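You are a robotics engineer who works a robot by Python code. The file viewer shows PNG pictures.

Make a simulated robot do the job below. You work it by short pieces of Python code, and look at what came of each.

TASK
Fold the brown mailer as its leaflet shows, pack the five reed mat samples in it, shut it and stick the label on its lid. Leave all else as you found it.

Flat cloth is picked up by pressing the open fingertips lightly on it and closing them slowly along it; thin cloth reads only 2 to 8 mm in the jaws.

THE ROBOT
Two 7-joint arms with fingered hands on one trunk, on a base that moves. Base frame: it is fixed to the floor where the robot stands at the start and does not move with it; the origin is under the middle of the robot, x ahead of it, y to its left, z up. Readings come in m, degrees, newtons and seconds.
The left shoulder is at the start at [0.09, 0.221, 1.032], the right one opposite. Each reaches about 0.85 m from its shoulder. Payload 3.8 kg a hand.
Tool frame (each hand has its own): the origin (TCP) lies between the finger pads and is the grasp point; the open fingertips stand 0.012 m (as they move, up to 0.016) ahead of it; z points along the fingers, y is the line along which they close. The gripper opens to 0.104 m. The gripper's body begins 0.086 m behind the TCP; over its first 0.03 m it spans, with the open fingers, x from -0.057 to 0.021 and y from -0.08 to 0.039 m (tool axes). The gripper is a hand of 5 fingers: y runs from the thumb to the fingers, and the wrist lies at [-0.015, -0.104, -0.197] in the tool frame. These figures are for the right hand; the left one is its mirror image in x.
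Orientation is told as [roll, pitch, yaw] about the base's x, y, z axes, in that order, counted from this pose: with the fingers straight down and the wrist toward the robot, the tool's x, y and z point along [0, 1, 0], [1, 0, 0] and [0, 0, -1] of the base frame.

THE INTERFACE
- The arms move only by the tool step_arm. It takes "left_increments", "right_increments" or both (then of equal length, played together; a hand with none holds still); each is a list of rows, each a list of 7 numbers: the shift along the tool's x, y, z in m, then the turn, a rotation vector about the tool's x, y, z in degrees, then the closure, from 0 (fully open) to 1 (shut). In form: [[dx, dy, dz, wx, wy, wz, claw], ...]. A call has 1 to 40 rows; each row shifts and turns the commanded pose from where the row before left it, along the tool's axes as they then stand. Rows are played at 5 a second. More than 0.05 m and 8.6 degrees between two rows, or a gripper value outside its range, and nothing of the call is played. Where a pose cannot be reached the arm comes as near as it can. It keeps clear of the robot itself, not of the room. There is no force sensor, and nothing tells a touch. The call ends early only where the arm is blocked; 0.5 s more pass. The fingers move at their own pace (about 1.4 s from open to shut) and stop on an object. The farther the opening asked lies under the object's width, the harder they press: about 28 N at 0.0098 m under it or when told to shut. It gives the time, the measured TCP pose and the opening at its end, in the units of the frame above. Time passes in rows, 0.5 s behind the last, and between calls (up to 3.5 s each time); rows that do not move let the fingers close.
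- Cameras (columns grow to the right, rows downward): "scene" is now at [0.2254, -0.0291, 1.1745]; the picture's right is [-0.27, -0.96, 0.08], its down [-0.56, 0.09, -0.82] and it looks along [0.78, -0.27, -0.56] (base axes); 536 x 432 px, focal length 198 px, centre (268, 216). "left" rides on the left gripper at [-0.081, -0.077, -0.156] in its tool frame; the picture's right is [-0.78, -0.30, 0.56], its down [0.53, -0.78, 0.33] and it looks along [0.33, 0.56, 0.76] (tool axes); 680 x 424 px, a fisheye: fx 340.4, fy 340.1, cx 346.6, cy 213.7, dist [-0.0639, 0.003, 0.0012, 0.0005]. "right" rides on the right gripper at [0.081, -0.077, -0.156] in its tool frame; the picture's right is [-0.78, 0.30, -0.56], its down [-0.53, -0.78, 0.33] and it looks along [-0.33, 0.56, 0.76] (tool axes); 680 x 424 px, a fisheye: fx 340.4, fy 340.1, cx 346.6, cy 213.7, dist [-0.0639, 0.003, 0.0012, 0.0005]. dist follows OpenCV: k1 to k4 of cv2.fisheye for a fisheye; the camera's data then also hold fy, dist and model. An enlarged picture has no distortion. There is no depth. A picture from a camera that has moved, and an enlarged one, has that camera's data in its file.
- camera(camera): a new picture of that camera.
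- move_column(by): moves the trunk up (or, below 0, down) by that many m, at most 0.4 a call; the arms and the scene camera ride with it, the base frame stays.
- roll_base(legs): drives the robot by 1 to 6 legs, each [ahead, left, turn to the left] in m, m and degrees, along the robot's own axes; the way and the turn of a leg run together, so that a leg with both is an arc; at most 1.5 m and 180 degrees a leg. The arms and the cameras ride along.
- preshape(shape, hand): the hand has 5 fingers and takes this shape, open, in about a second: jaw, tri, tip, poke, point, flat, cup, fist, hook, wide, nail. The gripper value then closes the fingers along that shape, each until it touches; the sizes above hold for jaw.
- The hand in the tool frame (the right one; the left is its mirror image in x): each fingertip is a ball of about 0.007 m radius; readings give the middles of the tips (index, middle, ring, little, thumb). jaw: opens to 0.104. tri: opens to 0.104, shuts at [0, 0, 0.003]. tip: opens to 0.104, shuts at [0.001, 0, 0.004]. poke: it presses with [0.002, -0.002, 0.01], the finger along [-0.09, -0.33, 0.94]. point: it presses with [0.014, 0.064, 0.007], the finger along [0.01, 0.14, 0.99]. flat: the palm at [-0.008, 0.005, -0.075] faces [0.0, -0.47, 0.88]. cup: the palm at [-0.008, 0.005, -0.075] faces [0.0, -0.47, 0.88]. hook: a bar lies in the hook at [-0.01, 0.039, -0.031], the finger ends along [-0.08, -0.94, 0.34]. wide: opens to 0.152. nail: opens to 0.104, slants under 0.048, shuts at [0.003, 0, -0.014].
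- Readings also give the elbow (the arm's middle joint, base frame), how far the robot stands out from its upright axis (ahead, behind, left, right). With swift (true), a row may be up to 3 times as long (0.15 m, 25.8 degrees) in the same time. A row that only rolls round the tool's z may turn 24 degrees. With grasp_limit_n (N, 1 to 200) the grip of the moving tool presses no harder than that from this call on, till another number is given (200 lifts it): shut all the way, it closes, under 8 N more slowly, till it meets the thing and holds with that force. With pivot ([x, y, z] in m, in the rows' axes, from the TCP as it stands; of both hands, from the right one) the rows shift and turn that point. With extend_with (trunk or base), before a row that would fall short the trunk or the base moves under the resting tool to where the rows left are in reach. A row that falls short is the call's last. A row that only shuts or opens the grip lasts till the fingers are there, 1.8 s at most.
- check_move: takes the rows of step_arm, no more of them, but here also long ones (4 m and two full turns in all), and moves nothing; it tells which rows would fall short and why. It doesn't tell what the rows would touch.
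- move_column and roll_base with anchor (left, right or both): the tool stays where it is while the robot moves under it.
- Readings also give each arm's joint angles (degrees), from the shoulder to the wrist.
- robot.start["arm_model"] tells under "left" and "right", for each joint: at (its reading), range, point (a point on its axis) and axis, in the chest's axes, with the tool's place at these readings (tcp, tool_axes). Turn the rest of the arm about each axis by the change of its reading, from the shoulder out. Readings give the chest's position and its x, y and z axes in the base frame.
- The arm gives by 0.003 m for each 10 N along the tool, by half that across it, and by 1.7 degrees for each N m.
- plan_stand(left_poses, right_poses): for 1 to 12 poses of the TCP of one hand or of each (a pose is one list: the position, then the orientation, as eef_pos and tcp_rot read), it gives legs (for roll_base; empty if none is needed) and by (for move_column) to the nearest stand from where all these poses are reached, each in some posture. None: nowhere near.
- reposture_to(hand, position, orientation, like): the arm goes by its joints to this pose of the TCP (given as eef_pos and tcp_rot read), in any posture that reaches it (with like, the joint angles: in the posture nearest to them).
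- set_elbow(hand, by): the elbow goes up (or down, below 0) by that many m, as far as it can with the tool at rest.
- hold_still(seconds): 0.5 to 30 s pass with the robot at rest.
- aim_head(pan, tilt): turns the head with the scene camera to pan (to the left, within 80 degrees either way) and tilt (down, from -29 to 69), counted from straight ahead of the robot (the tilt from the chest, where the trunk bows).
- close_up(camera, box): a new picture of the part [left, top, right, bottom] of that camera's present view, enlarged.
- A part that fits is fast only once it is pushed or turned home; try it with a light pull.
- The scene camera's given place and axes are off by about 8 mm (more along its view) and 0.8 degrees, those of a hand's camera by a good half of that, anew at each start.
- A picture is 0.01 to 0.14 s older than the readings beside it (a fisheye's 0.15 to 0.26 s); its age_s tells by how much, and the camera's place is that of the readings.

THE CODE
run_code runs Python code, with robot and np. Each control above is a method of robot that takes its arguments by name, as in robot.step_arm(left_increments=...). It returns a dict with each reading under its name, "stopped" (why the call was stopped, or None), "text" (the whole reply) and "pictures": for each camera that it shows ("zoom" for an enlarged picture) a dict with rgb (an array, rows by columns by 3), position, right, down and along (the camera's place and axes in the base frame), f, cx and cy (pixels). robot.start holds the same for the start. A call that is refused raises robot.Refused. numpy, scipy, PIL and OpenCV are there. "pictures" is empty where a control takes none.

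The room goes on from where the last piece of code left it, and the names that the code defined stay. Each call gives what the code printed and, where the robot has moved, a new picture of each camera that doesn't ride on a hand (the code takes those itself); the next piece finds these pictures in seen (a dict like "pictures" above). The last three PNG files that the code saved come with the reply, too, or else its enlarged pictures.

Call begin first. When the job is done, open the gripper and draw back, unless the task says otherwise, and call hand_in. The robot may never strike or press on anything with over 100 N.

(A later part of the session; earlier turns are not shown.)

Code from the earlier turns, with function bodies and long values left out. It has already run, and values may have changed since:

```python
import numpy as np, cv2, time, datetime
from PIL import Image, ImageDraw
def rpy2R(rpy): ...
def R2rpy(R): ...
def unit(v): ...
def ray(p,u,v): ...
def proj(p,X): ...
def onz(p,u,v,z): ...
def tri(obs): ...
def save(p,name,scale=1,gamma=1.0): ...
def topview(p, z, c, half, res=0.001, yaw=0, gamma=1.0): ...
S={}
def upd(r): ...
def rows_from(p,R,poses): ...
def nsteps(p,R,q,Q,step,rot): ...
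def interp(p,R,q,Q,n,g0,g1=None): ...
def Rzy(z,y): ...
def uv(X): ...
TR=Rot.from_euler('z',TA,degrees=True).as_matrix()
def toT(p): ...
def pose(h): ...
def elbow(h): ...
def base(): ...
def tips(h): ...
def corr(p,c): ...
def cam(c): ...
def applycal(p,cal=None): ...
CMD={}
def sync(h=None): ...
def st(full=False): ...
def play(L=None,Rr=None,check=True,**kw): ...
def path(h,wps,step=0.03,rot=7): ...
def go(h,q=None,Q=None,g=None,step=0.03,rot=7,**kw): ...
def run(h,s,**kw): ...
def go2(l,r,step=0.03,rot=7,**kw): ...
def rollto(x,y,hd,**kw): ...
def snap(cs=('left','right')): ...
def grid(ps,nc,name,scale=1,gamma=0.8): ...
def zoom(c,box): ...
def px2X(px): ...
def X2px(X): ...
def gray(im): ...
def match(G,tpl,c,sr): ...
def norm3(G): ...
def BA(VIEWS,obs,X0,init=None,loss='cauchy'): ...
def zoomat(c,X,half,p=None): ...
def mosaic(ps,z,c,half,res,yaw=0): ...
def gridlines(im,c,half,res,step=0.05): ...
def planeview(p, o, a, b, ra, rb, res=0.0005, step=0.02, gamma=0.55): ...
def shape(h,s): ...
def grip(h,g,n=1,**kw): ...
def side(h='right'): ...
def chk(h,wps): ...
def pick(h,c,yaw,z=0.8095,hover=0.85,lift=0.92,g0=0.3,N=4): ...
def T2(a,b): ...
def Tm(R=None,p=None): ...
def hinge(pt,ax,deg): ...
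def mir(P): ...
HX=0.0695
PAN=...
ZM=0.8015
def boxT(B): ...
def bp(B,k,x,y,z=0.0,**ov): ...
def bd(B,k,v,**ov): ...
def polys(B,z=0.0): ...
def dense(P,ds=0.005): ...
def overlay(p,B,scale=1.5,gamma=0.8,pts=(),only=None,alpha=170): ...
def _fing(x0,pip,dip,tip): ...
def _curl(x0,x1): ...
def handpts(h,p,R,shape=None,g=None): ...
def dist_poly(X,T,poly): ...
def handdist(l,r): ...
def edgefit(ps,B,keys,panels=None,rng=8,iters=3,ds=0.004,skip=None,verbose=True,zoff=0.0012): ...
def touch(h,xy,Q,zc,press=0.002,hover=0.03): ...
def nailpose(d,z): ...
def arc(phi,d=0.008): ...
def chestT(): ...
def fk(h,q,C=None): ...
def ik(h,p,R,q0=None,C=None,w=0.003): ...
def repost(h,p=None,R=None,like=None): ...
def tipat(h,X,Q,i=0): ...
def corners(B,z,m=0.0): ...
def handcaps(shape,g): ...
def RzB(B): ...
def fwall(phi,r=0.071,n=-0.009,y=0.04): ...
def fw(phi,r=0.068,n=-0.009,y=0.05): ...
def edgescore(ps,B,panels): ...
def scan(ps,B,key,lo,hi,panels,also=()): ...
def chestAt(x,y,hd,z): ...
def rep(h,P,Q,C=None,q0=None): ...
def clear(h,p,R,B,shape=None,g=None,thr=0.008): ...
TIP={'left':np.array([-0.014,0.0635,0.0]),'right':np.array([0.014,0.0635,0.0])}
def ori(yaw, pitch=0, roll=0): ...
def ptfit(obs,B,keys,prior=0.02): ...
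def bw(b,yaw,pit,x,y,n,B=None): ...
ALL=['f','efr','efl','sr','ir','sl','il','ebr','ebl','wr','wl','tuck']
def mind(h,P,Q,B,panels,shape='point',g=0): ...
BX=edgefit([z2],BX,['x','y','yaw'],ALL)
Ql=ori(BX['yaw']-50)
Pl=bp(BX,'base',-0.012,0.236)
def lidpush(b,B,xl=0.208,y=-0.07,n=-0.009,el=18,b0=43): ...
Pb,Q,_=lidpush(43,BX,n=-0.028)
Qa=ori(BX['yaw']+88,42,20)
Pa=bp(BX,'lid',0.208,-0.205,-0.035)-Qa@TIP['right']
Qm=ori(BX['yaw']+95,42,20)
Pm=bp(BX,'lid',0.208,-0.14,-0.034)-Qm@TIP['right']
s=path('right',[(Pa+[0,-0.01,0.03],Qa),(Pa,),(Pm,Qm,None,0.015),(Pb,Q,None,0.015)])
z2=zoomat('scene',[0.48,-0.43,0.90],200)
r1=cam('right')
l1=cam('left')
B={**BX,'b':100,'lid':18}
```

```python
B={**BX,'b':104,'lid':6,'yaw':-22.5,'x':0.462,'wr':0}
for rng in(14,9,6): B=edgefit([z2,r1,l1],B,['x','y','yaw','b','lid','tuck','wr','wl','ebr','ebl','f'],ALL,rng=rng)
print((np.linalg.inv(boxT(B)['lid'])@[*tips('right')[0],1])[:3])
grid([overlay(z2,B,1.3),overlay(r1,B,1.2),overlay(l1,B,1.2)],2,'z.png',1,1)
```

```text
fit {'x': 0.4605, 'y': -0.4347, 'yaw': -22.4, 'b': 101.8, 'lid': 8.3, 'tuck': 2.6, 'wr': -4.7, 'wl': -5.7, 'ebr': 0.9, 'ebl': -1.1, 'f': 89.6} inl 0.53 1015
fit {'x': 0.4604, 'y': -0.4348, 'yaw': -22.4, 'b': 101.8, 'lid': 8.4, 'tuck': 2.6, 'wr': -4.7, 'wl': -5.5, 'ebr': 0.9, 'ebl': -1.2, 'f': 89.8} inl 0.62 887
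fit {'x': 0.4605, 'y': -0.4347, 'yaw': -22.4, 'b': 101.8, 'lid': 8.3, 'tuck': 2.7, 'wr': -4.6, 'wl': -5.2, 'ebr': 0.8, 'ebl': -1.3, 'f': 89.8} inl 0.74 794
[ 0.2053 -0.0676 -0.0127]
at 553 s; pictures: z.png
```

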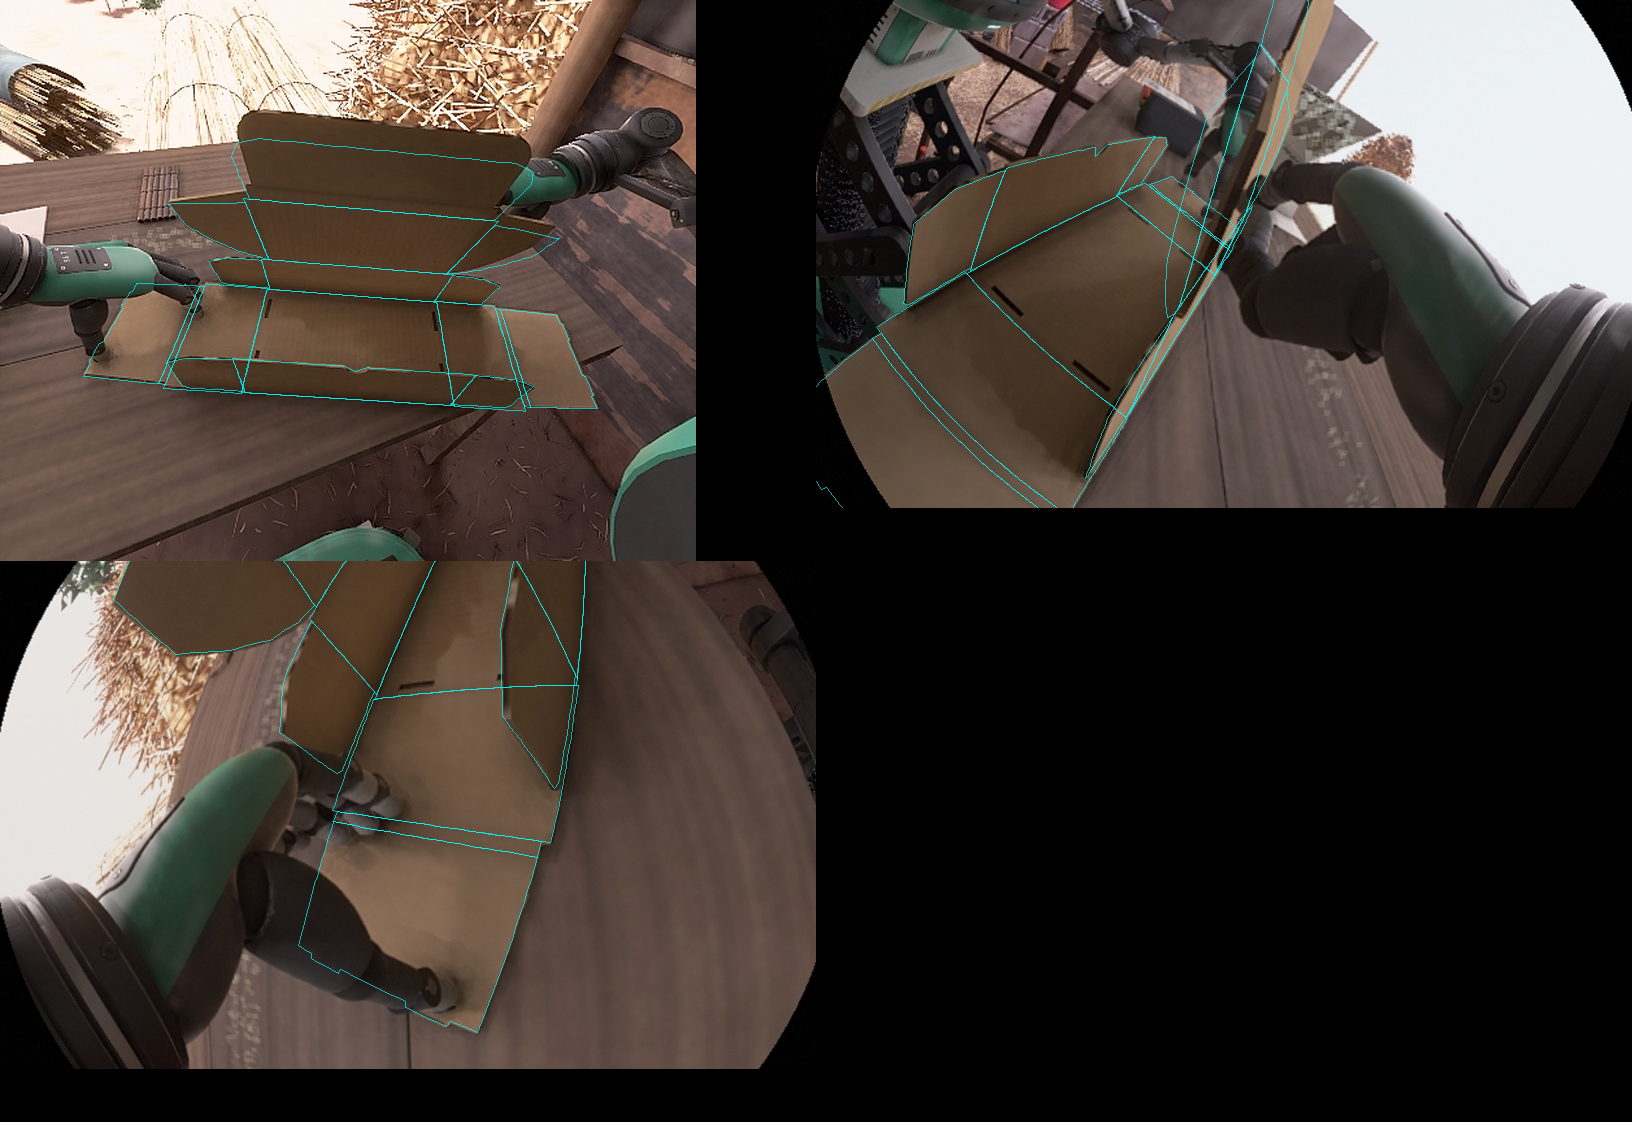

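```python
BX={**B,'lid':6,'tuck':0,'wr':0,'wl':0}
run('right',[lidpush(b,BX,xl=0.205,y=-0.068,el=6)[:2]+(0,) for b in np.arange(104,128.1,2)]); st()
z2=zoomat('scene',[0.46,-0.43,0.88],200); r1=cam('right'); l1=cam('left')
B={**BX,'b':128}
for rng in(14,9,6): B=edgefit([z2,r1,l1],B,['x','y','yaw','b','lid','tuck','wr','wl','ebr','ebl','f'],ALL,rng=rng)
print((np.linalg.inv(boxT(B)['lid'])@[*tips('right')[0],1])[:3])
grid([overlay(z2,B,1.3),overlay(r1,B,1.2),overlay(l1,B,1.2)],2,'z.png',1,1)
```

```text
left: p=[ 0.5419 -0.2139  0.8138] rpy=[  0.6  -0.5 -71.4] w=0.0876 jaw elb=[0.32  0.133 0.913] q=[55.5, 48.5, -43.7, 120.9, 75.8, -72.9, -16.3] err=[-0.  -1.   4.8]mm 0.8deg
right: p=[ 0.4256 -0.5492  0.8847] rpy=[ -0.1 -26.2  78.4] w=0.096 point elb=[ 0.101 -0.75   0.897] q=[-17.3, 49.1, 43.3, 129.4, 121.8, -83.9, -59.8] err=[-0.7  2.5  1.9]mm 0.3deg
base [ 0.0875 -0.2948  0.6   ] chest [ 0.1289 -0.2951  1.0666] t 555.7
fit {'x': 0.461, 'y': -0.4346, 'yaw': -23.0, 'b': 125.2, 'lid': 8.6, 'tuck': -0.6, 'wr': -4.8, 'wl': 2.2, 'ebr': 2.4, 'ebl': 2.9, 'f': 88.6} inl 0.53 1251
fit {'x': 0.4611, 'y': -0.4347, 'yaw': -23.0, 'b': 125.2, 'lid': 8.8, 'tuck': -0.8, 'wr': -6.6, 'wl': 2.2, 'ebr': 2.5, 'ebl': 3.2, 'f': 88.5} inl 0.64 1129
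fit {'x': 0.4612, 'y': -0.4347, 'yaw': -23.0, 'b': 125.1, 'lid': 8.9, 'tuck': -0.7, 'wr': -6.6, 'wl': 2.5, 'ebr': 2.6, 'ebl': 3.2, 'f': 88.4} inl 0.73 1012
[ 0.2064 -0.0678 -0.0059]
at 556 s; pictures: scene, z.png
```

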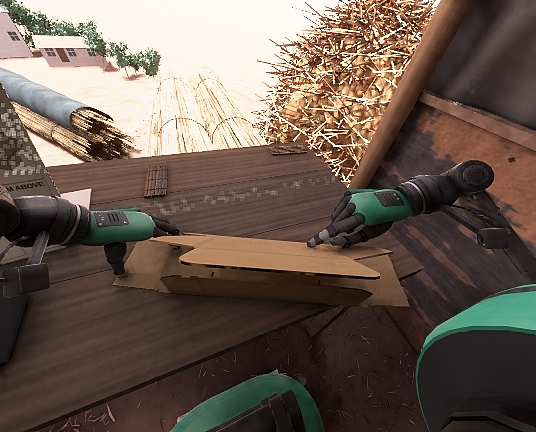

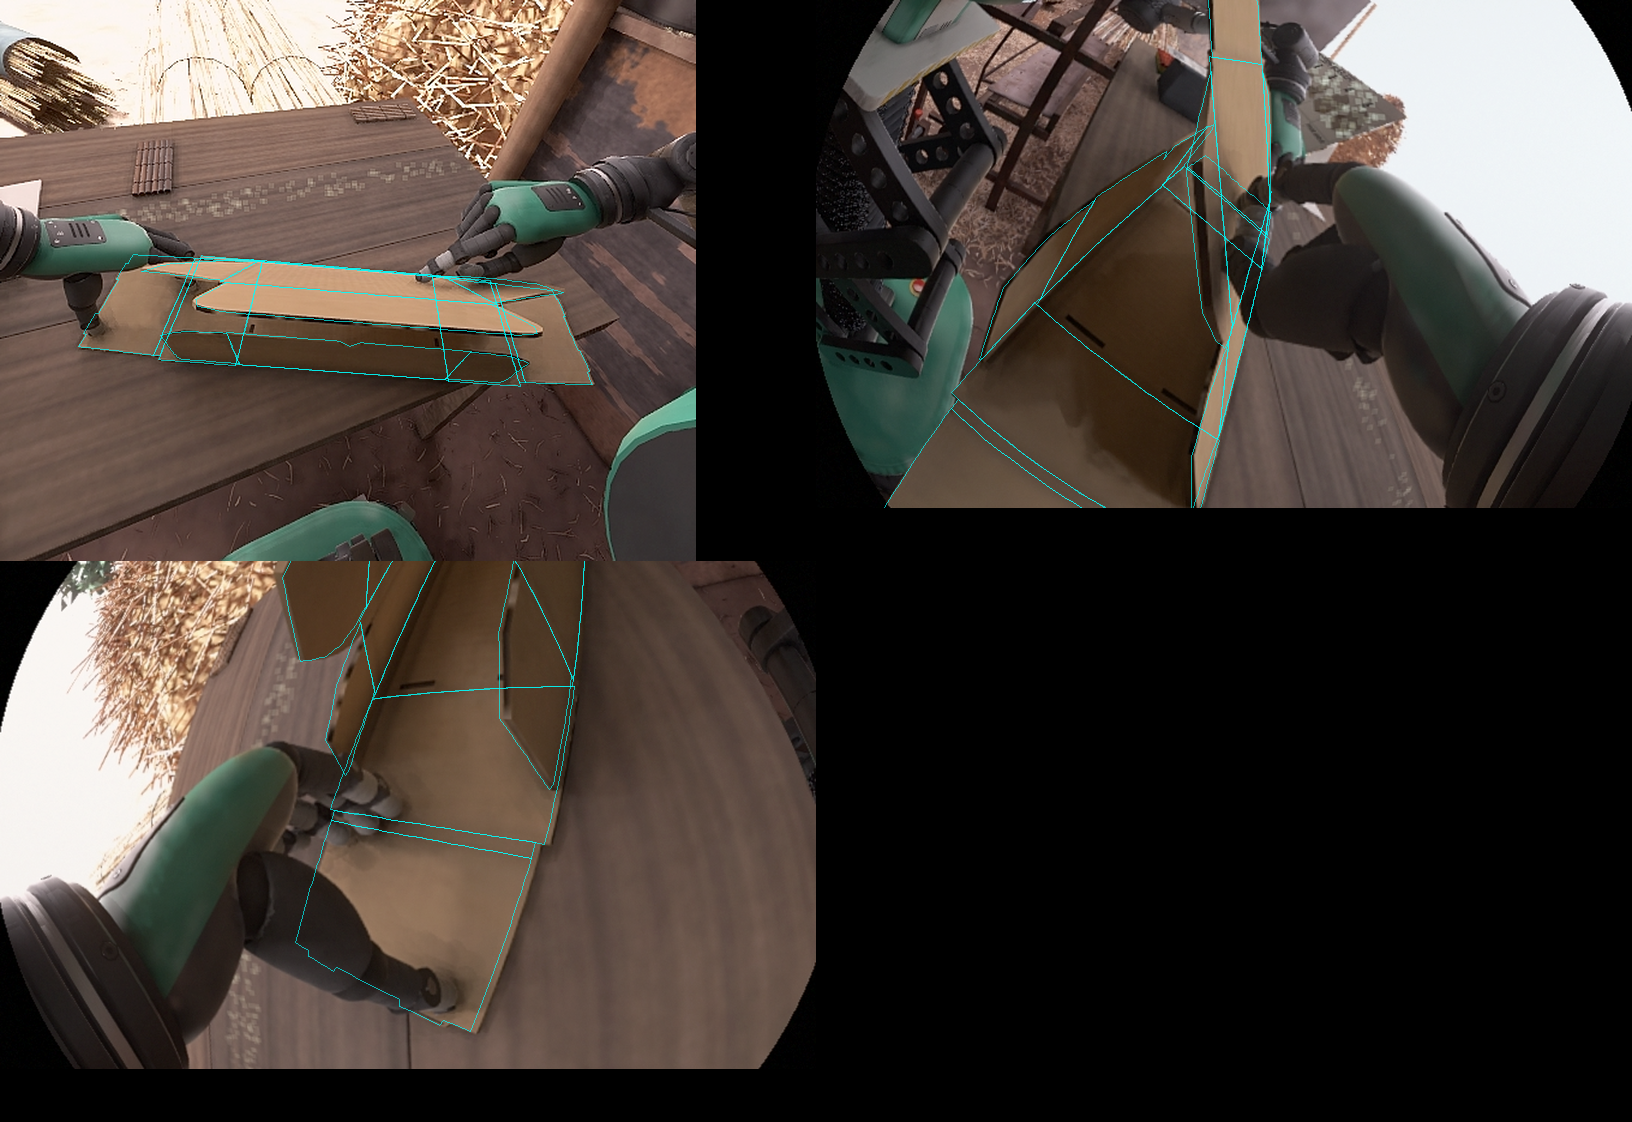

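```python
def lp(b): return lidpush(b,BX,xl=0.205,y=-0.068,el=6)[:2]+(0,)
run('right',[lp(b) for b in(130,132,134)])
run('right',[lp(b) for b in np.arange(130,72,-4)]); st()
z2=zoomat('scene',[0.48,-0.43,0.90],200); r1=cam('right'); l1=cam('left')
B={**BX,'b':87,'lid':1,'yaw':-22.6}
for rng in(16,9,6): B=edgefit([z2,r1,l1],B,['x','y','yaw','b','lid','tuck','wr','wl','ebr','ebl','f'],ALL,rng=rng)
grid([overlay(z2,B,1.3),overlay(r1,B,1.2),overlay(l1,B,1.2)],2,'z.png',1,1)
```

```text
left: p=[ 0.5418 -0.2138  0.8138] rpy=[  0.6  -0.5 -71.4] w=0.0876 jaw elb=[0.319 0.133 0.911] q=[55.4, 48.5, -43.8, 120.9, 75.7, -72.8, -16.3] err=[-0.1 -0.9  4.8]mm 0.8deg
right: p=[ 0.542  -0.5906  0.893 ] rpy=[  9.1 -35.7  79.1] w=0.0 point elb=[ 0.224 -0.782  0.953] q=[25.4, 67.0, -3.1, 91.4, 139.8, -86.5, -72.1] err=[-0.2  1.5  1.1]mm 0.2deg
base [ 0.0875 -0.2948  0.6   ] chest [ 0.1289 -0.2951  1.0671] t 560.2
fit {'x': 0.4636, 'y': -0.4357, 'yaw': -23.2, 'b': 92.9, 'lid': 1.5, 'tuck': 0.9, 'wr': -9.9, 'wl': 0.1, 'ebr': -0.6, 'ebl': 0.4, 'f': 86.4} inl 0.54 1140
fit {'x': 0.4636, 'y': -0.4355, 'yaw': -23.2, 'b': 92.9, 'lid': 1.5, 'tuck': 0.8, 'wr': -9.9, 'wl': -0.1, 'ebr': -0.6, 'ebl': 0.3, 'f': 86.5} inl 0.66 1056
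fit {'x': 0.4636, 'y': -0.4356, 'yaw': -23.2, 'b': 92.9, 'lid': 1.4, 'tuck': 1.0, 'wr': -10.0, 'wl': 0.1, 'ebr': -0.8, 'ebl': 0.3, 'f': 86.4} inl 0.72 957
at 560 s; pictures: scene, z.png
```

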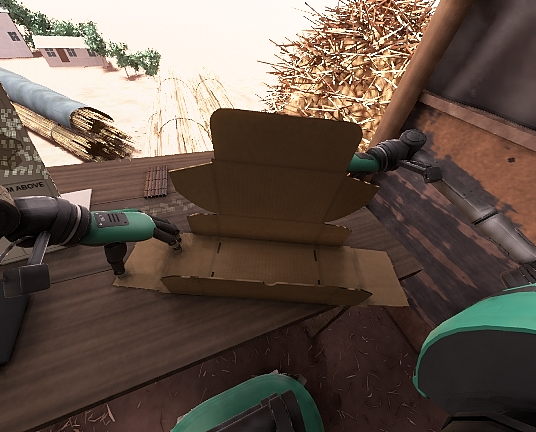

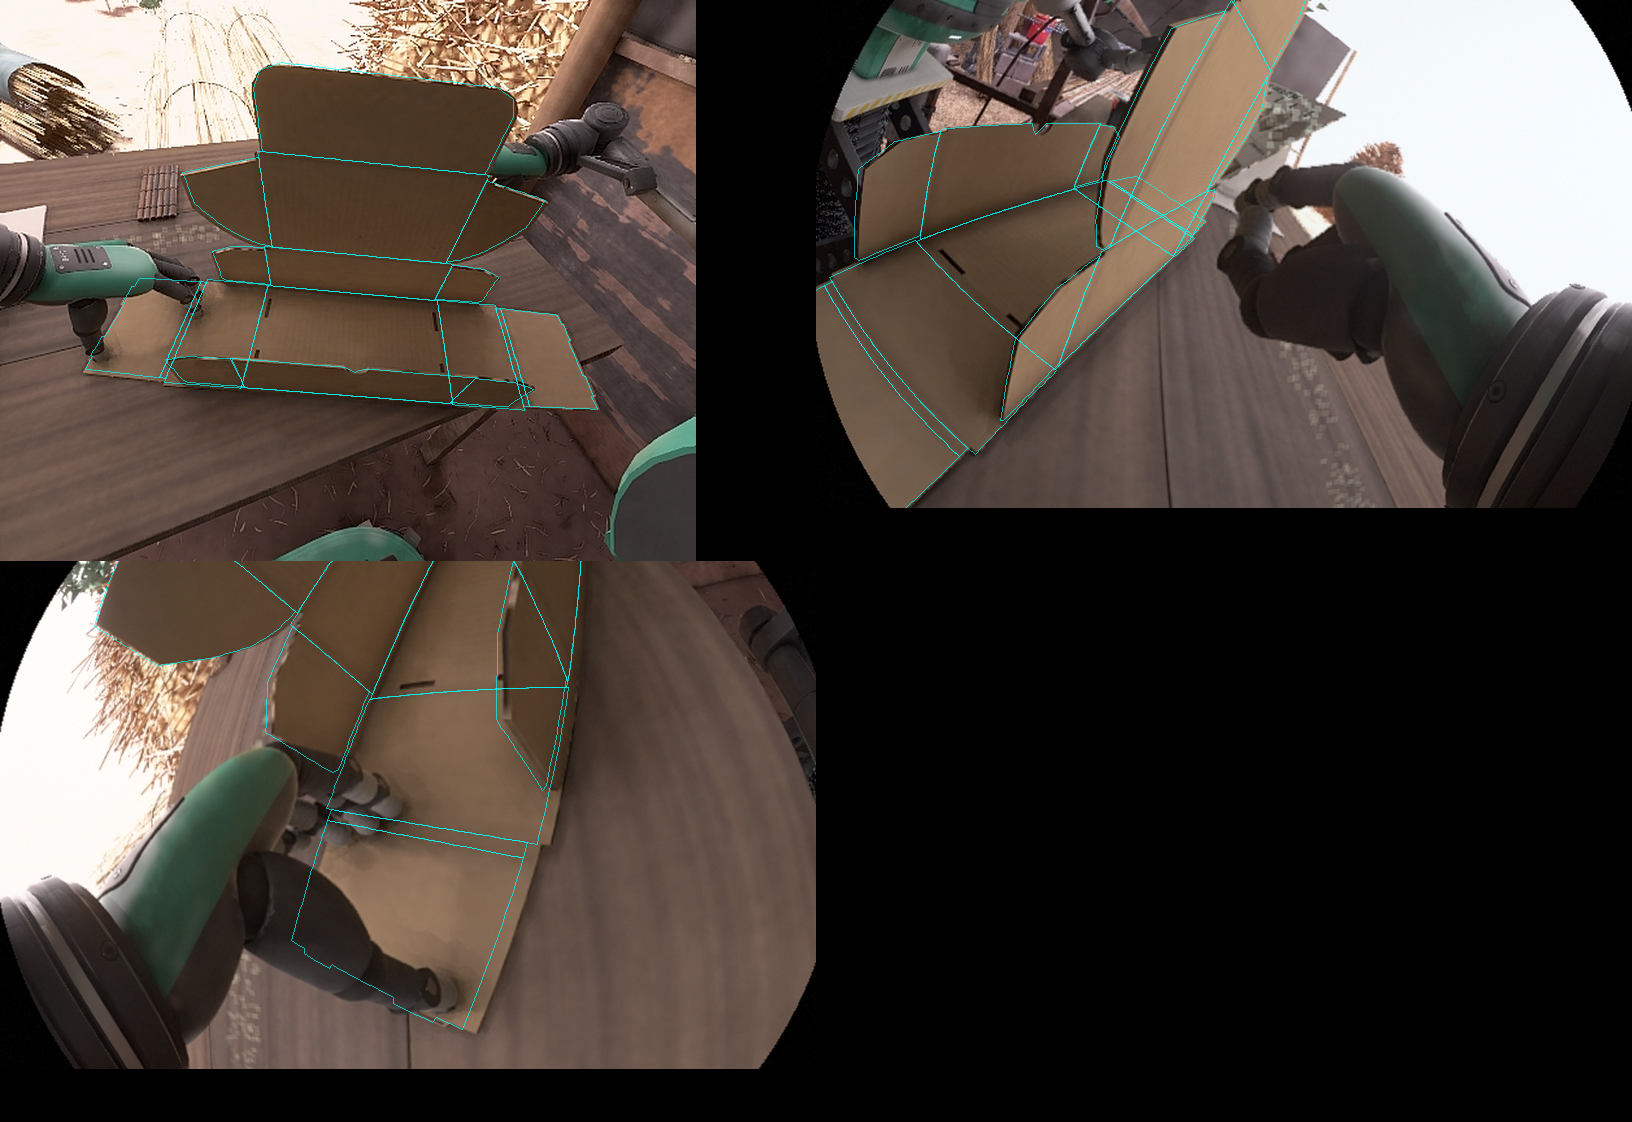

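```python
def fitall(ps,B,free=('f','b','lid','tuck','wr','wl'),flat=('sl','il','sr','ir'),rng=7):
    B=edgefit(ps,B,['x','y','yaw'],list(flat),rng=rng)
    return edgefit(ps,B,list(free),[k for k in ALL if k not in flat],rng=rng)
B={**B,'x':0.4605,'y':-0.4347,'yaw':-22.5,'f':89,'b':91}
for ps in([z2],[r1],[l1],[z2,r1,l1]): B2=fitall(ps,B)
BX=B2
grid([overlay(z2,B2,1.3),overlay(r1,B2,1.2),overlay(l1,B2,1.2)],2,'z.png',1,1)
```

```text
fit {'x': 0.4612, 'y': -0.4352, 'yaw': -22.8} inl 0.9 179
fit {'f': 88.4, 'b': 93.0, 'lid': 1.0, 'tuck': 0.7, 'wr': -7.9, 'wl': 1.7} inl 0.78 331
fit {'x': 0.4638, 'y': -0.4361, 'yaw': -23.2} inl 0.88 101
fit {'f': 84.1, 'b': 93.1, 'lid': 1.2, 'tuck': -0.9, 'wr': -10.1, 'wl': -0.5} inl 0.87 312
fit {'x': 0.4593, 'y': -0.4355, 'yaw': -22.6} inl 0.81 58
fit {'f': 90.8, 'b': 93.2, 'lid': -0.5, 'tuck': 1.0, 'wr': -10.0, 'wl': -4.0} inl 0.68 78
fit {'x': 0.4605, 'y': -0.4356, 'yaw': -22.3} inl 0.73 296
fit {'f': 88.5, 'b': 92.5, 'lid': -0.1, 'tuck': 4.5, 'wr': -7.9, 'wl': -1.9} inl 0.65 631
at 560 s; pictures: z.png
```

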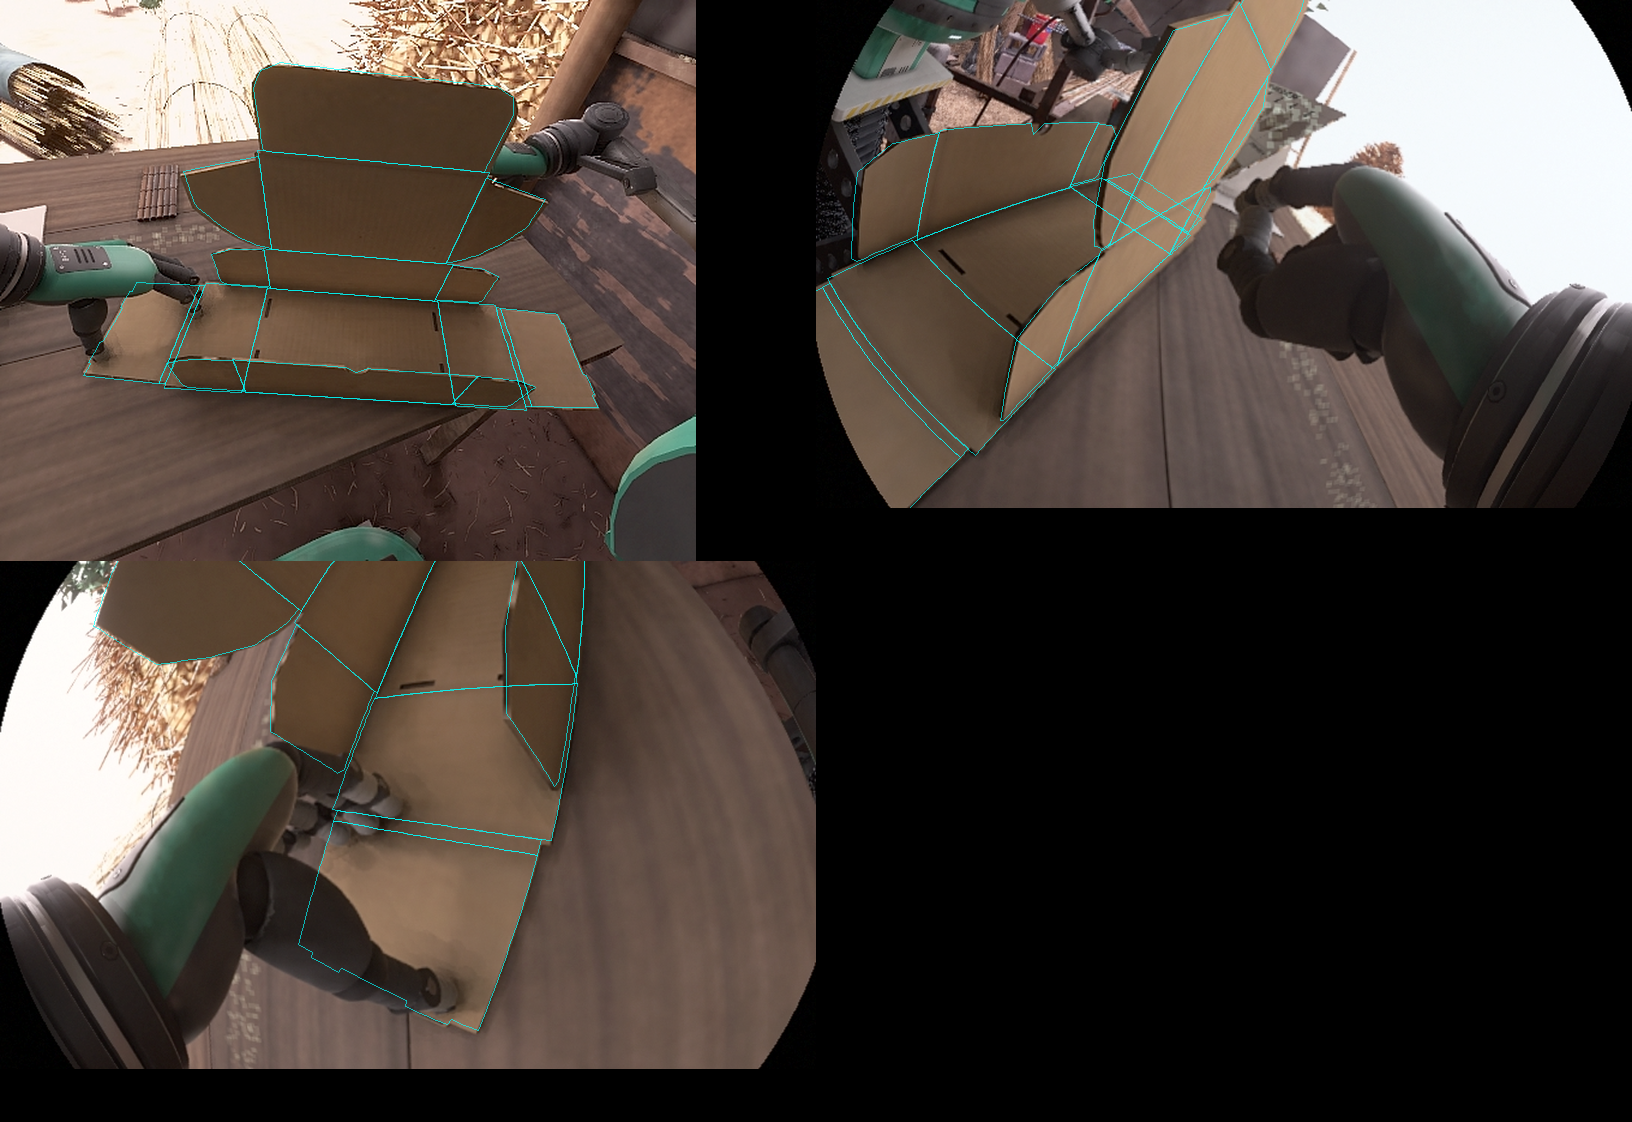

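```python
BX={**BX,'x':0.461,'y':-0.4353,'yaw':-22.7,'f':88.5,'b':93,'lid':1,'tuck':0,'wr':-9,'wl':0,'ebr':0,'ebl':0}
go('right',CMD['right'][0]+bd(BX,'base',[0.0,-0.13,0.02]),ori(62,30),step=0.02)
go('left',CMD['left'][0]+[0,0,0.02],step=0.008); sync(); go('left',CMD['left'][0]+[-0.04,0.0,0.12],step=0.02)
upd(robot.move_column(by=0.06)); sync()
rollto(0.01,-0.295,0); shape('left','wide'); st()
def earpose(h,k,e,B,l=0.053,zz=0.036,n=-0.009,y0=None,y1=None,pit=25):
    sx=-1 if k[1]=='f' else 1; sy=-1 if k[2]=='r' else 1
    y0=y0 or (62 if sx<0 else 112); y1=y1 or (95 if sx<0 else 88)
    Q=ori(B['yaw']-sy*np.interp(e,[0,135],[y0,y1]),pit)
    Bq={**B,k:max(e,0)}
    return bp({**B,k:e},k,sx*(HX+zz),sy*(0.113+l),n)-Q@TIP[h],Q,Bq
Ql=ori(BX['yaw']-90,0,9); FTl=np.array(S['left_fingertips']); zcl=0.8115-(FTl@Ql.T)[[0,1,4],2].min()
Pl=bp(BX,'base',-0.008,0.06); Pl[2]=zcl
rep('left',Pl,Ql,q0=S['left_joint angles']); print(clear('left',Pl,Ql,BX,'wide',0,0.02)); print(clear('left',Pl+[0,0,0.1],Ql,BX,'wide',0,0.02))
q=S['right_joint angles']
for k in('efr','ebr'):
    for e in(-15,0,45,90,135):
        P,Q,Bq=earpose('right',k,e,BX); q=rep('right',P,Q,q0=q); print('    ',k,e,clear('right',P,Q,Bq,'point',0),round(handdist((Pl,Ql),(P,Q)),3),clear('left',Pl,Ql,Bq,'wide',0).get(k))
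```

```text
left: p=[ 0.4264 -0.2166  1.0096] rpy=[  0.2   0.1 -72. ] w=0.1511 wide elb=[0.267 0.116 1.012] q=[64.4, 43.5, -35.3, 122.7, 86.1, -89.9, -6.0] err=[-1.1 -0.2  0. ]mm 0.0deg
right: p=[ 0.4116 -0.7139  0.9735] rpy=[ -0.1 -29.7  61.3] w=0.0 point elb=[ 0.088 -0.736  0.929] q=[9.5, 44.7, 41.9, 96.4, 108.7, -101.9, -59.0] err=[1.1 1.9 1.9]mm 0.1deg
base [ 0.0103 -0.2914  0.    ] chest [ 0.0283 -0.2941  1.1317] t 568.8
left [ 0.477 -0.377  0.799] [ 60  16 -60  86  78 -74 -61]  0.0 elb [ 0.3  -0.02  0.95] wr [ 0.5  -0.27  1.  ]
{'base': (-2, (-6, 84, -10)), 'sl': (-1, (0, -85, -10)), 'table': (1, (-6, 84, -10))}
{}
right [ 0.277 -0.596  0.81 ] [-35   1  48 137  90 -78 -70]  0.0 elb [-0.12 -0.54  0.9 ] wr [ 0.15 -0.72  0.94]
     efr -15 {} 0.145 None
right [ 0.288 -0.605  0.81 ] [-34   4  47 135  91 -77 -69]  0.0 elb [-0.12 -0.56  0.9 ] wr [ 0.16 -0.73  0.95]
     efr 0 {'efr': (1, (14, 64, 0))} 0.143 None
right [ 0.338 -0.618  0.811] [-25  21  41 123  95 -79 -68]  0.0 elb [-0.06 -0.64  0.89] wr [ 0.24 -0.76  0.95]
     efr 45 {'efr': (0, (14, 64, 0))} 0.121 None
right [ 0.382 -0.598  0.812] [-15  34  30 114 100 -79 -70]  0.0 elb [-0.01 -0.69  0.9 ] wr [ 0.31 -0.76  0.95]
     efr 90 {'efr': (0, (14, 64, 0))} 0.082 None
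right [ 0.401 -0.56   0.812] [ -7  42  17 109 103 -79 -73]  0.0 elb [ 0.03 -0.72  0.91] wr [ 0.36 -0.73  0.95]
     efr 135 {'efr': (0, (14, 64, 0))} 0.047 None
right [ 0.495 -0.677  0.812] [  48   53  -27   51  117 -101 -102]  0.0 elb [ 0.2  -0.74  0.99] wr [ 0.51 -0.86  0.95]
     ebr -15 {} 0.137 None
right [ 0.481 -0.676  0.811] [  46   59  -35   57  126  -97 -103]  0.0 elb [ 0.18 -0.76  1.01] wr [ 0.49 -0.85  0.95]
     ebr 0 {'ebr': (0, (14, 64, 0))} 0.136 None
right [ 0.439 -0.653  0.809] [ 15  65 -11  80 129 -83 -95]  0.0 elb [ 0.11 -0.78  1.  ] wr [ 0.43 -0.83  0.94]
     ebr 45 {'ebr': (0, (14, 64, 0))} 0.119 None
right [ 0.424 -0.613  0.808] [ -3  58   9  96 120 -74 -84]  0.0 elb [ 0.06 -0.77  0.97] wr [ 0.39 -0.79  0.94]
     ebr 90 {'ebr': (0, (14, 64, 0))} 0.081 None
right [ 0.44  -0.578  0.808] [ -5  53  10 104 111 -65 -74]  0.0 elb [ 0.05 -0.75  0.95] wr [ 0.38 -0.75  0.94]
     ebr 135 {'b': (4, (-28, 30, -32)), 'wr': (0, (-44, 28, -80)), 'ebr': (1, (14, 64, 0))} 0.043 None
at 569 s; pictures: scene
```

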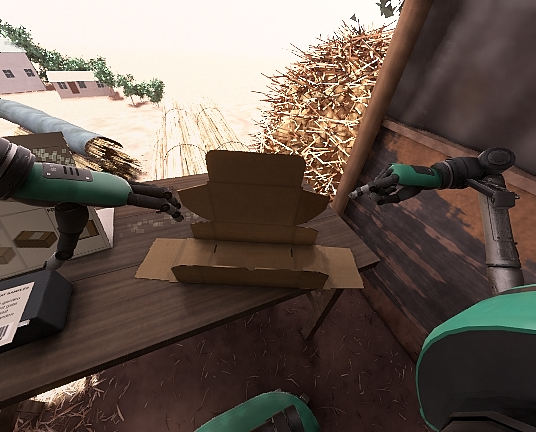

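```python
upd(robot.aim_head(pan=-22,tilt=42))
z2=zoomat('scene',[0.48,-0.43,0.88],160); BX=edgefit([z2],BX,['x','y','yaw'],['sl','il','sr','ir'])
Ql=ori(BX['yaw']-90,0,9); Pl=bp(BX,'base',-0.008,0.06); Pl[2]=zcl
go('left',Pl+bd(BX,'base',[-0.02,0,0.14]),Ql); touch('left',Pl,Ql,zcl,0.0065,hover=0.05)
def ep(h,k,e,B,**kw): return earpose(h,k,e,B,**kw)[:2]+(0.0,)
P,Q,_=earpose('right','efr',-15,BX)
s=path('right',[(P+bd(BX,'base',[0,-0.03,0.09]),Q),(P,None,None,0.02)]); print([clear('right',a,b,BX,'point',0) for a,b,_ in s])
run('right',s); sync('right'); st()
run('right',[ep('right','efr',e,BX) for e in np.arange(-10,130.1,7)])
z1=zoomat('scene',bp(BX,'base',0,-0.1,0.04),70); r1=cam('right')
B=edgefit([z1],{**BX,'efr':130},['x','y','yaw','f','efr'],['f','efr','sr','ebr'])
run('right',[ep('right','efr',e,BX) for e in np.arange(123,60,-7)])
go('right',CMD['right'][0]+bd(BX,'base',[0,-0.07,0.02]),step=0.02)
z2=zoomat('scene',bp(BX,'base',0,-0.1,0.04),70); r2=cam('right')
B2=scan([z2,r2],B,'efr',60,110,['efr']); B2=edgefit([z2],B2,['x','y','yaw','f','efr'],['f','efr','sr','ebr'])
grid([overlay(z1,B,1.3),overlay(r1,B,1.2),overlay(z2,B2,1.3),overlay(r2,B2,1.2)],2,'z.png',1,1)
```

```text
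fit {'x': 0.4607, 'y': -0.435, 'yaw': -22.9} inl 0.9 203
touch [ 0.476  -0.3763  0.7956] cmd z 0.7928
[{}, {}, {}, {}, {}, {}, {}, {}, {}, {}, {}, {}]
left: p=[ 0.4756 -0.3761  0.7954] rpy=[   9.    -0.2 -112.8] w=0.1521 wide elb=[ 0.297 -0.019  0.95 ] q=[58.5, 15.5, -58.6, 85.7, 76.2, -74.7, -62.1] err=[-1.   0.5  2.6]mm 0.2deg
right: p=[ 0.2761 -0.5953  0.8108] rpy=[ -0.3 -24.9  39.3] w=0.0 point elb=[-0.152 -0.582  0.944] q=[-45.1, 9.5, 45.2, 137.3, 97.1, -66.2, -71.1] err=[0. 0. 0.]mm 0.0deg
base [ 0.0103 -0.2914  0.    ] chest [ 0.028  -0.294   1.1315] t 578.5
fit {'x': 0.4515, 'y': -0.4302, 'yaw': -20.3, 'f': 98.4, 'efr': 121.9} inl 0.79 103
scan efr 83.0 1.45
fit {'x': 0.4513, 'y': -0.4282, 'yaw': -20.2, 'f': 94.8, 'efr': 83.7} inl 0.76 89
at 587 s; pictures: scene, z.png
```

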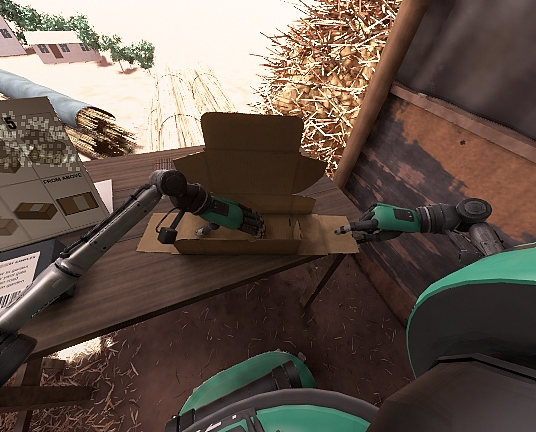

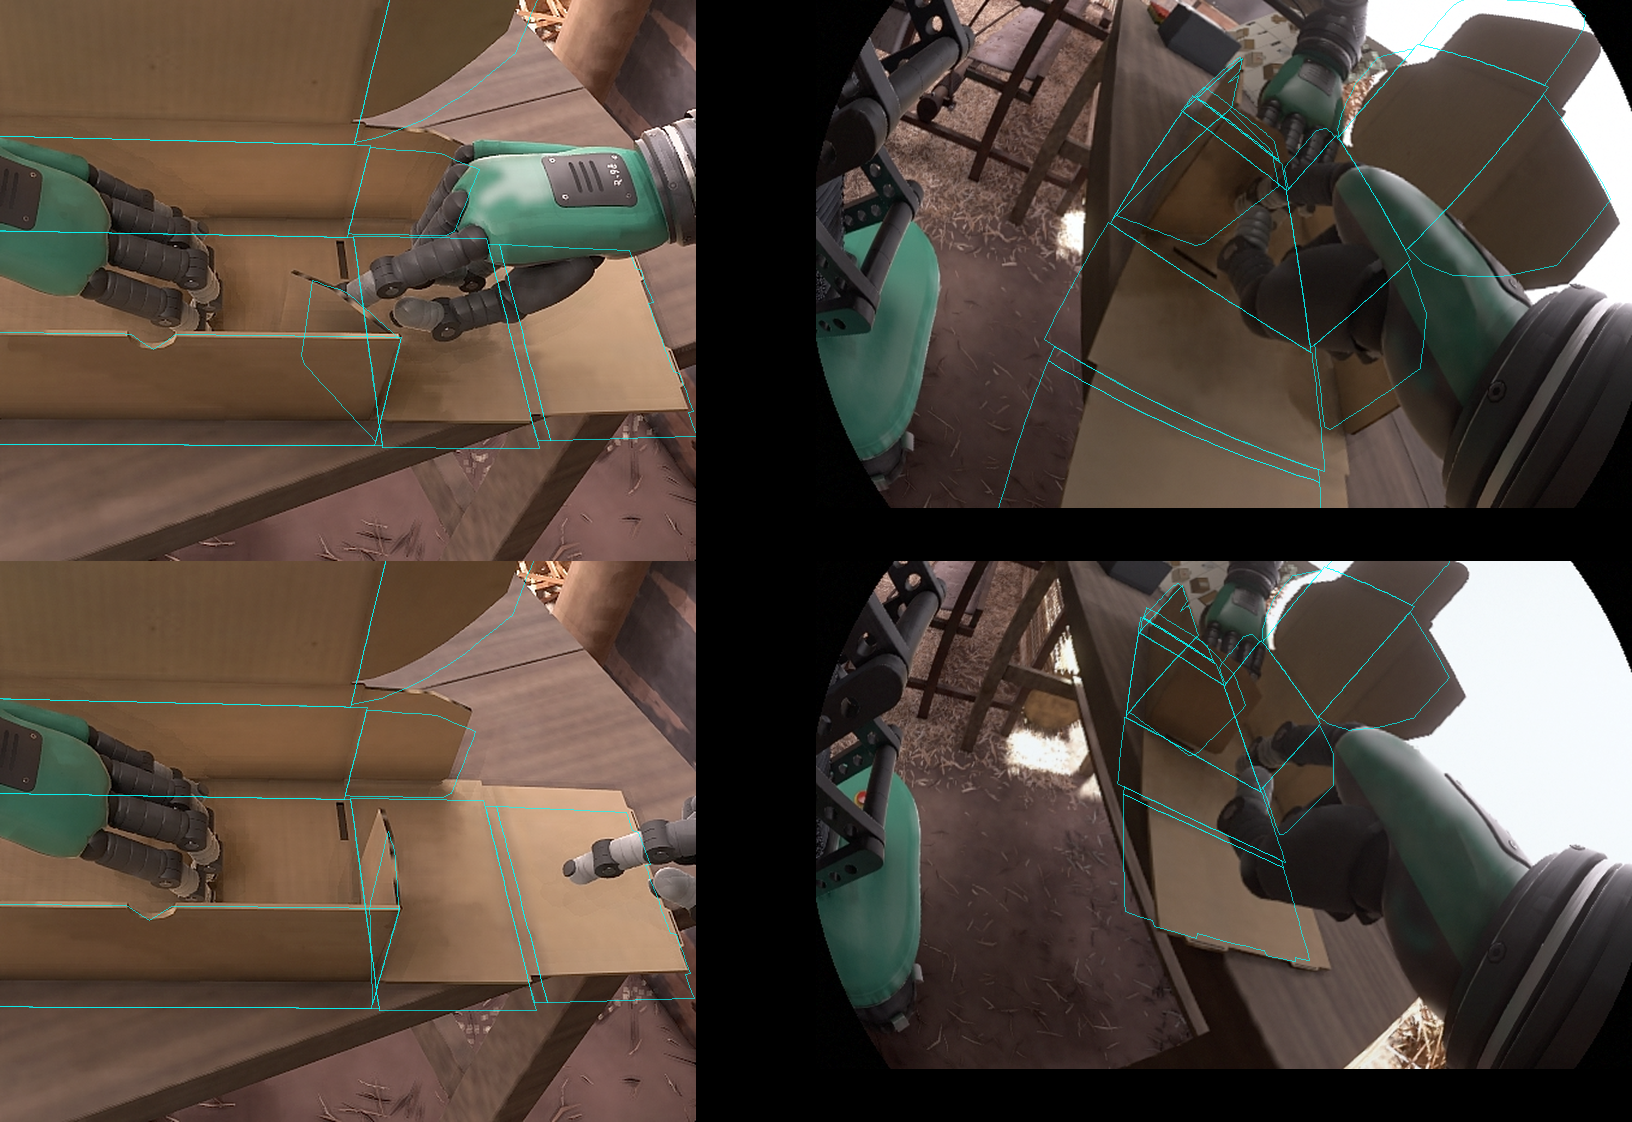

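```python
lib15=r'''
from scipy.ndimage import map_coordinates
from scipy.optimize import least_squares, minimize
TH_=0.0013
def _free_edges():
    E={}
    def crease(k,a,b):
        ks=[k]+[c for c in PAN if PAN[c][0]==k]
        for c in ks:
            if PAN[c][0] is None: continue
            pt,ax=PAN[c][1],PAN[c][2]; j=0 if abs(ax[1])>0 else 1
            if abs(a[j]-pt[j])<0.0015 and abs(b[j]-pt[j])<0.0015: return True
        return False
    for k in PAN:
        P=np.array(PAN[k][3]); L=[]
        segs=[(a,b) for a,b in zip(P,np.roll(P,-1,0)) if not crease(k,a,b)]
        if k=='base':
            segs=[(np.array([sx*0.023,sy*yy]),np.array([sx*0.050,sy*yy])) for sx in(-1,1) for sy in(-1,1) for yy in(0.1068,0.1112)]
        for a,b in segs:
            l=np.linalg.norm(b-a)
            if l<0.011: continue
            for t in np.linspace(0.002,l-0.002,max(2,int(l/0.004))): L.append([*(a+(b-a)*t/l),*((b-a)/l)])
        E[k]=np.array(L).reshape(-1,4)
    return E
EDG=_free_edges()
def inpoly(q,P):
    a=np.array(P); b=np.roll(a,-1,0); ab=b-a
    cond=((a[:,1]>q[:,None,1])!=(b[:,1]>q[:,None,1]))&(q[:,None,0]<ab[:,0]*(q[:,None,1]-a[:,1])/(ab[:,1]+1e-15)+a[:,0])
    return cond.sum(1)%2==1
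def robotballs(Sx):
    P=[];r=[]
    for h in('left','right'):
        p=TR.T@np.array(Sx[h+'_eef_pos']); R=TR.T@rpy2R(Sx[h+'_tcp_rot']); g=float(np.clip(1-Sx[h+'_grip_width']/(0.152 if Sx[h+'_shape']=='wide' else 0.104),0,1))
        X,rr,_=handpts(h,p,R,Sx[h+'_shape'],g); P.append(X); r.append(rr)
        w=p+R@np.array([0.015 if h=='left' else -0.015,-0.104,-0.197]); e=TR.T@np.array(Sx[h+'_elbow'])
        P.append(np.linspace(w,e,14)); r.append(np.r_[np.full(13,0.028),0.06])
    return np.vstack(P),np.concatenate(r)
def visible(p,X,k,T):
    o=p['position']; D=X-o; vis=(D@p['along'])>0.02
    u=proj(p,X); H,W=np.asarray(p['rgb']).shape[:2]; vis&=(u[:,0]>3)&(u[:,1]>3)&(u[:,0]<W-4)&(u[:,1]<H-4)
    if p.get('model')=='fisheye': vis&=np.hypot(u[:,0]-p['cx'],u[:,1]-p['cy'])<325
    L=np.linalg.norm(D,axis=1)
    for c in PAN:
        if c==k: continue
        n=T[c][:3,2]; den=D@n; t=((T[c][:3,3]-o)@n)/np.where(np.abs(den)<1e-9,1e-9,den)
        q=((o+D*t[:,None]-T[c][:3,3])@T[c][:3,:3])[:,:2]
        vis&=~((t>0)&((1-t)*L>0.004)&inpoly(q,PAN[c][3]))
    if 'S' in p:
        if '_balls' not in p:
            C,r=robotballs(p['S']); m=np.linalg.norm(C-o,axis=1)>r+0.02; p['_balls']=(C[m],r[m])
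        C,r=p['_balls']; U=D/L[:,None]; tt=U@(C-o).T; d2=((C-o)**2).sum(1)[None]-tt**2
        vis&=~((d2<(r[None]+0.002)**2)&(tt>0)&(tt<L[:,None])).any(1)
    return vis
def _samples(ps,B,panels):
    T=boxT(B); out=[]
    for p in ps:
        for k in panels:
            E=EDG[k]
            if not len(E): continue
            sg=np.sign((p['position']-T[k][:3,3])@T[k][:3,2])
            Lq=np.c_[E[:,:2],np.full(len(E),TH_*sg),np.ones(len(E))]; X=(Lq@T[k].T)[:,:3]
            v=visible(p,X,k,T)
            if v.any(): out.append((p,k,Lq[v],np.c_[E[v,2:],np.zeros(v.sum())]))
    return out
def _img(p,s):
    key='_G%g'%s
    if key not in p: p[key]=cv2.GaussianBlur(np.log(np.asarray(p['rgb']).astype(np.float32)+12)*60,(0,0),s)
    return p[key]
def _grad(p,s):
    key='_D%g'%s
    if key not in p:
        G=_img(p,s); gx=np.gradient(G,axis=1); gy=np.gradient(G,axis=0)
        A=np.stack([(gx*gx).sum(2),(gx*gy).sum(2),(gy*gy).sum(2)],-1); m=np.sqrt(A[...,0]+A[...,2])+1e-6
        w=np.minimum(m*s,9)/9; p[key]=A/(m*m)[...,None]*w[...,None]
    return p[key]
def fit(ps,B,keys,panels=None,search=None,verbose=True,rng=5):
    """search: {key:(lo,hi)} offsets scanned coarsely first"""
    B=dict(B); panels=panels or list(PAN); keys=list(keys)
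    def score(sm,Bq,s):
        T=boxT(Bq); tot=0
        for p,k,Lq,d3 in sm:
            X=(Lq@T[k].T)[:,:3]; u=proj(p,X); d=proj(p,X+d3@T[k][:3,:3].T*0.001)-u; d/=np.linalg.norm(d,axis=1,keepdims=True)+1e-9
            A=cv2.remap(_grad(p,s),u[None,:,0].astype(np.float32),u[None,:,1].astype(np.float32),cv2.INTER_LINEAR)[0]
            nx,ny=-d[:,1],d[:,0]; tot+=(A[:,0]*(nx*nx-.5*ny*ny)+3*A[:,1]*nx*ny+A[:,2]*(ny*ny-.5*nx*nx)).sum()
        return tot
    if search:
        sm=_samples(ps,B,panels); ks=list(search); b0=np.array([B.get(k,0) for k in ks]); lo=np.array([search[k][0] for k in ks]); hi=np.array([search[k][1] for k in ks])
        rs=np.random.RandomState(0); N=min(500,40*len(ks)**2+20)
        C=np.vstack([np.zeros(len(ks)),lo+(hi-lo)*rs.rand(N,len(ks))]); f=lambda x,s:-score(sm,{**B,**dict(zip(ks,b0+x))},s)
        v=np.array([f(x,2.5) for x in C]); best=[]
        for i in np.argsort(v)[:4]:
            sc=(hi-lo)/10; r=minimize(lambda y:f(y*sc,1.5),C[i]/sc,method='Nelder-Mead',options=dict(maxfev=40*len(ks),initial_simplex=C[i]/sc+np.vstack([np.zeros(len(ks)),np.eye(len(ks))*0.7])))
            best.append((r.fun,r.x*sc))
        x=min(best,key=lambda a:a[0])[1]; B.update({k:float(v) for k,v in zip(ks,b0+x)})
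    for it in range(3):
        sm=_samples(ps,B,panels); T=boxT(B); data=[]
        for p,k,Lq,d3 in sm:
            X=(Lq@T[k].T)[:,:3]; u=proj(p,X); d=proj(p,X+d3@T[k][:3,:3].T*0.001)-u; d/=np.linalg.norm(d,axis=1,keepdims=True)+1e-9; n=np.c_[-d[:,1],d[:,0]]
            r=max(2.5,rng/(1.5**it)); s=np.arange(-r,r+0.01,0.5); U=(u[:,None]+s[None,:,None]*n[:,None]).astype(np.float32)
            V=cv2.remap(_img(p,0.8),U[...,0],U[...,1],cv2.INTER_LINEAR,borderMode=cv2.BORDER_REPLICATE)
            g=np.linalg.norm(V[:,2:]-V[:,:-2],axis=2); j=(np.minimum(g,25)*np.exp(-(s[1:-1]/r)**2*0.7)+g*0.05).argmax(1); ok=g[np.arange(len(j)),j]>4
            if ok.any(): data.append((p,k,Lq[ok],(u+s[j+1][:,None]*n)[ok],n[ok],1/np.maximum(1,p['f']/np.linalg.norm(X[ok]-p['position'],axis=1)/1000)))
        sc=np.array([0.001 if k in'xyz' else 0.5 for k in keys]); x0=np.array([B.get(k,ZM if k=='z' else 0) for k in keys],float)
        def f(x):
            T=boxT({**B,**dict(zip(keys,x0+x*sc))})
            return np.concatenate([((proj(p,(Lq@T[k].T)[:,:3])-u)*n).sum(1)*w for p,k,Lq,u,n,w in data]+[x*0.15])
        s=least_squares(f,np.zeros(len(keys)),loss='cauchy',f_scale=1.2); B.update({k:float(v) for k,v in zip(keys,x0+s.x*sc)})
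    if verbose: print('fit',{k:round(B[k],4 if k in'xyz' else 1) for k in keys},'inl',round(float((np.abs(s.fun)<1.5).mean()),2),len(s.fun))
    return B
XY={'x':(-0.02,0.02),'y':(-0.02,0.02),'yaw':(-6,6)}
def ov(p,B,scale=1.3,gamma=0.7,pts=()):
    a=(255*(np.asarray(p['rgb'])/255.)**gamma).astype(np.uint8)
    im=Image.fromarray(a); im=im.resize((int(im.width*scale),int(im.height*scale)),Image.LANCZOS); dr=ImageDraw.Draw(im,'RGBA'); T=boxT(B)
    for _,k,Lq,d3 in _samples([p],B,list(PAN)):
        for u,v in (proj(p,(Lq@T[k].T)[:,:3])+0.5)*scale-0.5: dr.rectangle([u-0.6,v-0.6,u+0.6,v+0.6],fill=(0,255,255,255))
    for X in pts:
        u,v=(proj(p,X)+0.5)*scale-0.5; dr.ellipse([u-3,v-3,u+3,v+3],outline=(255,0,0,255))
    return np.array(im)
'''
open('lib.py','a').write(lib15); exec(lib15)
z0=zoomat('scene',[0.48,-0.43,0.88],150); t0=time.time()
B=fit([z0],{**BX,'efr':88},['x','y','yaw'],search=XY)
B=fit([z0,z2,r2],B,['x','y','yaw','f','b','lid','efr','ebr','wr']); print(time.time()-t0)
B1=fit([z1,r1],{**B,'efr':128},['x','y','yaw','f','efr'],search={'efr':(-15,15)})
grid([ov(z0,B),ov(z2,B),ov(r2,B,1.2),ov(z1,B1)],2,'z.png',1,1)
```

```text
fit {'x': 0.4702, 'y': -0.4353, 'yaw': -21.0} inl 0.86 377
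fit {'x': 0.4649, 'y': -0.435, 'yaw': -19.9, 'f': 86.4, 'b': 90.2, 'lid': 1.9, 'efr': 89.7, 'ebr': 1.2, 'wr': -8.1} inl 0.92 1077
3.500763416290283
fit {'x': 0.465, 'y': -0.4349, 'yaw': -19.9, 'f': 88.6, 'efr': 135.2} inl 0.94 540
at 587 s; pictures: z.png
```

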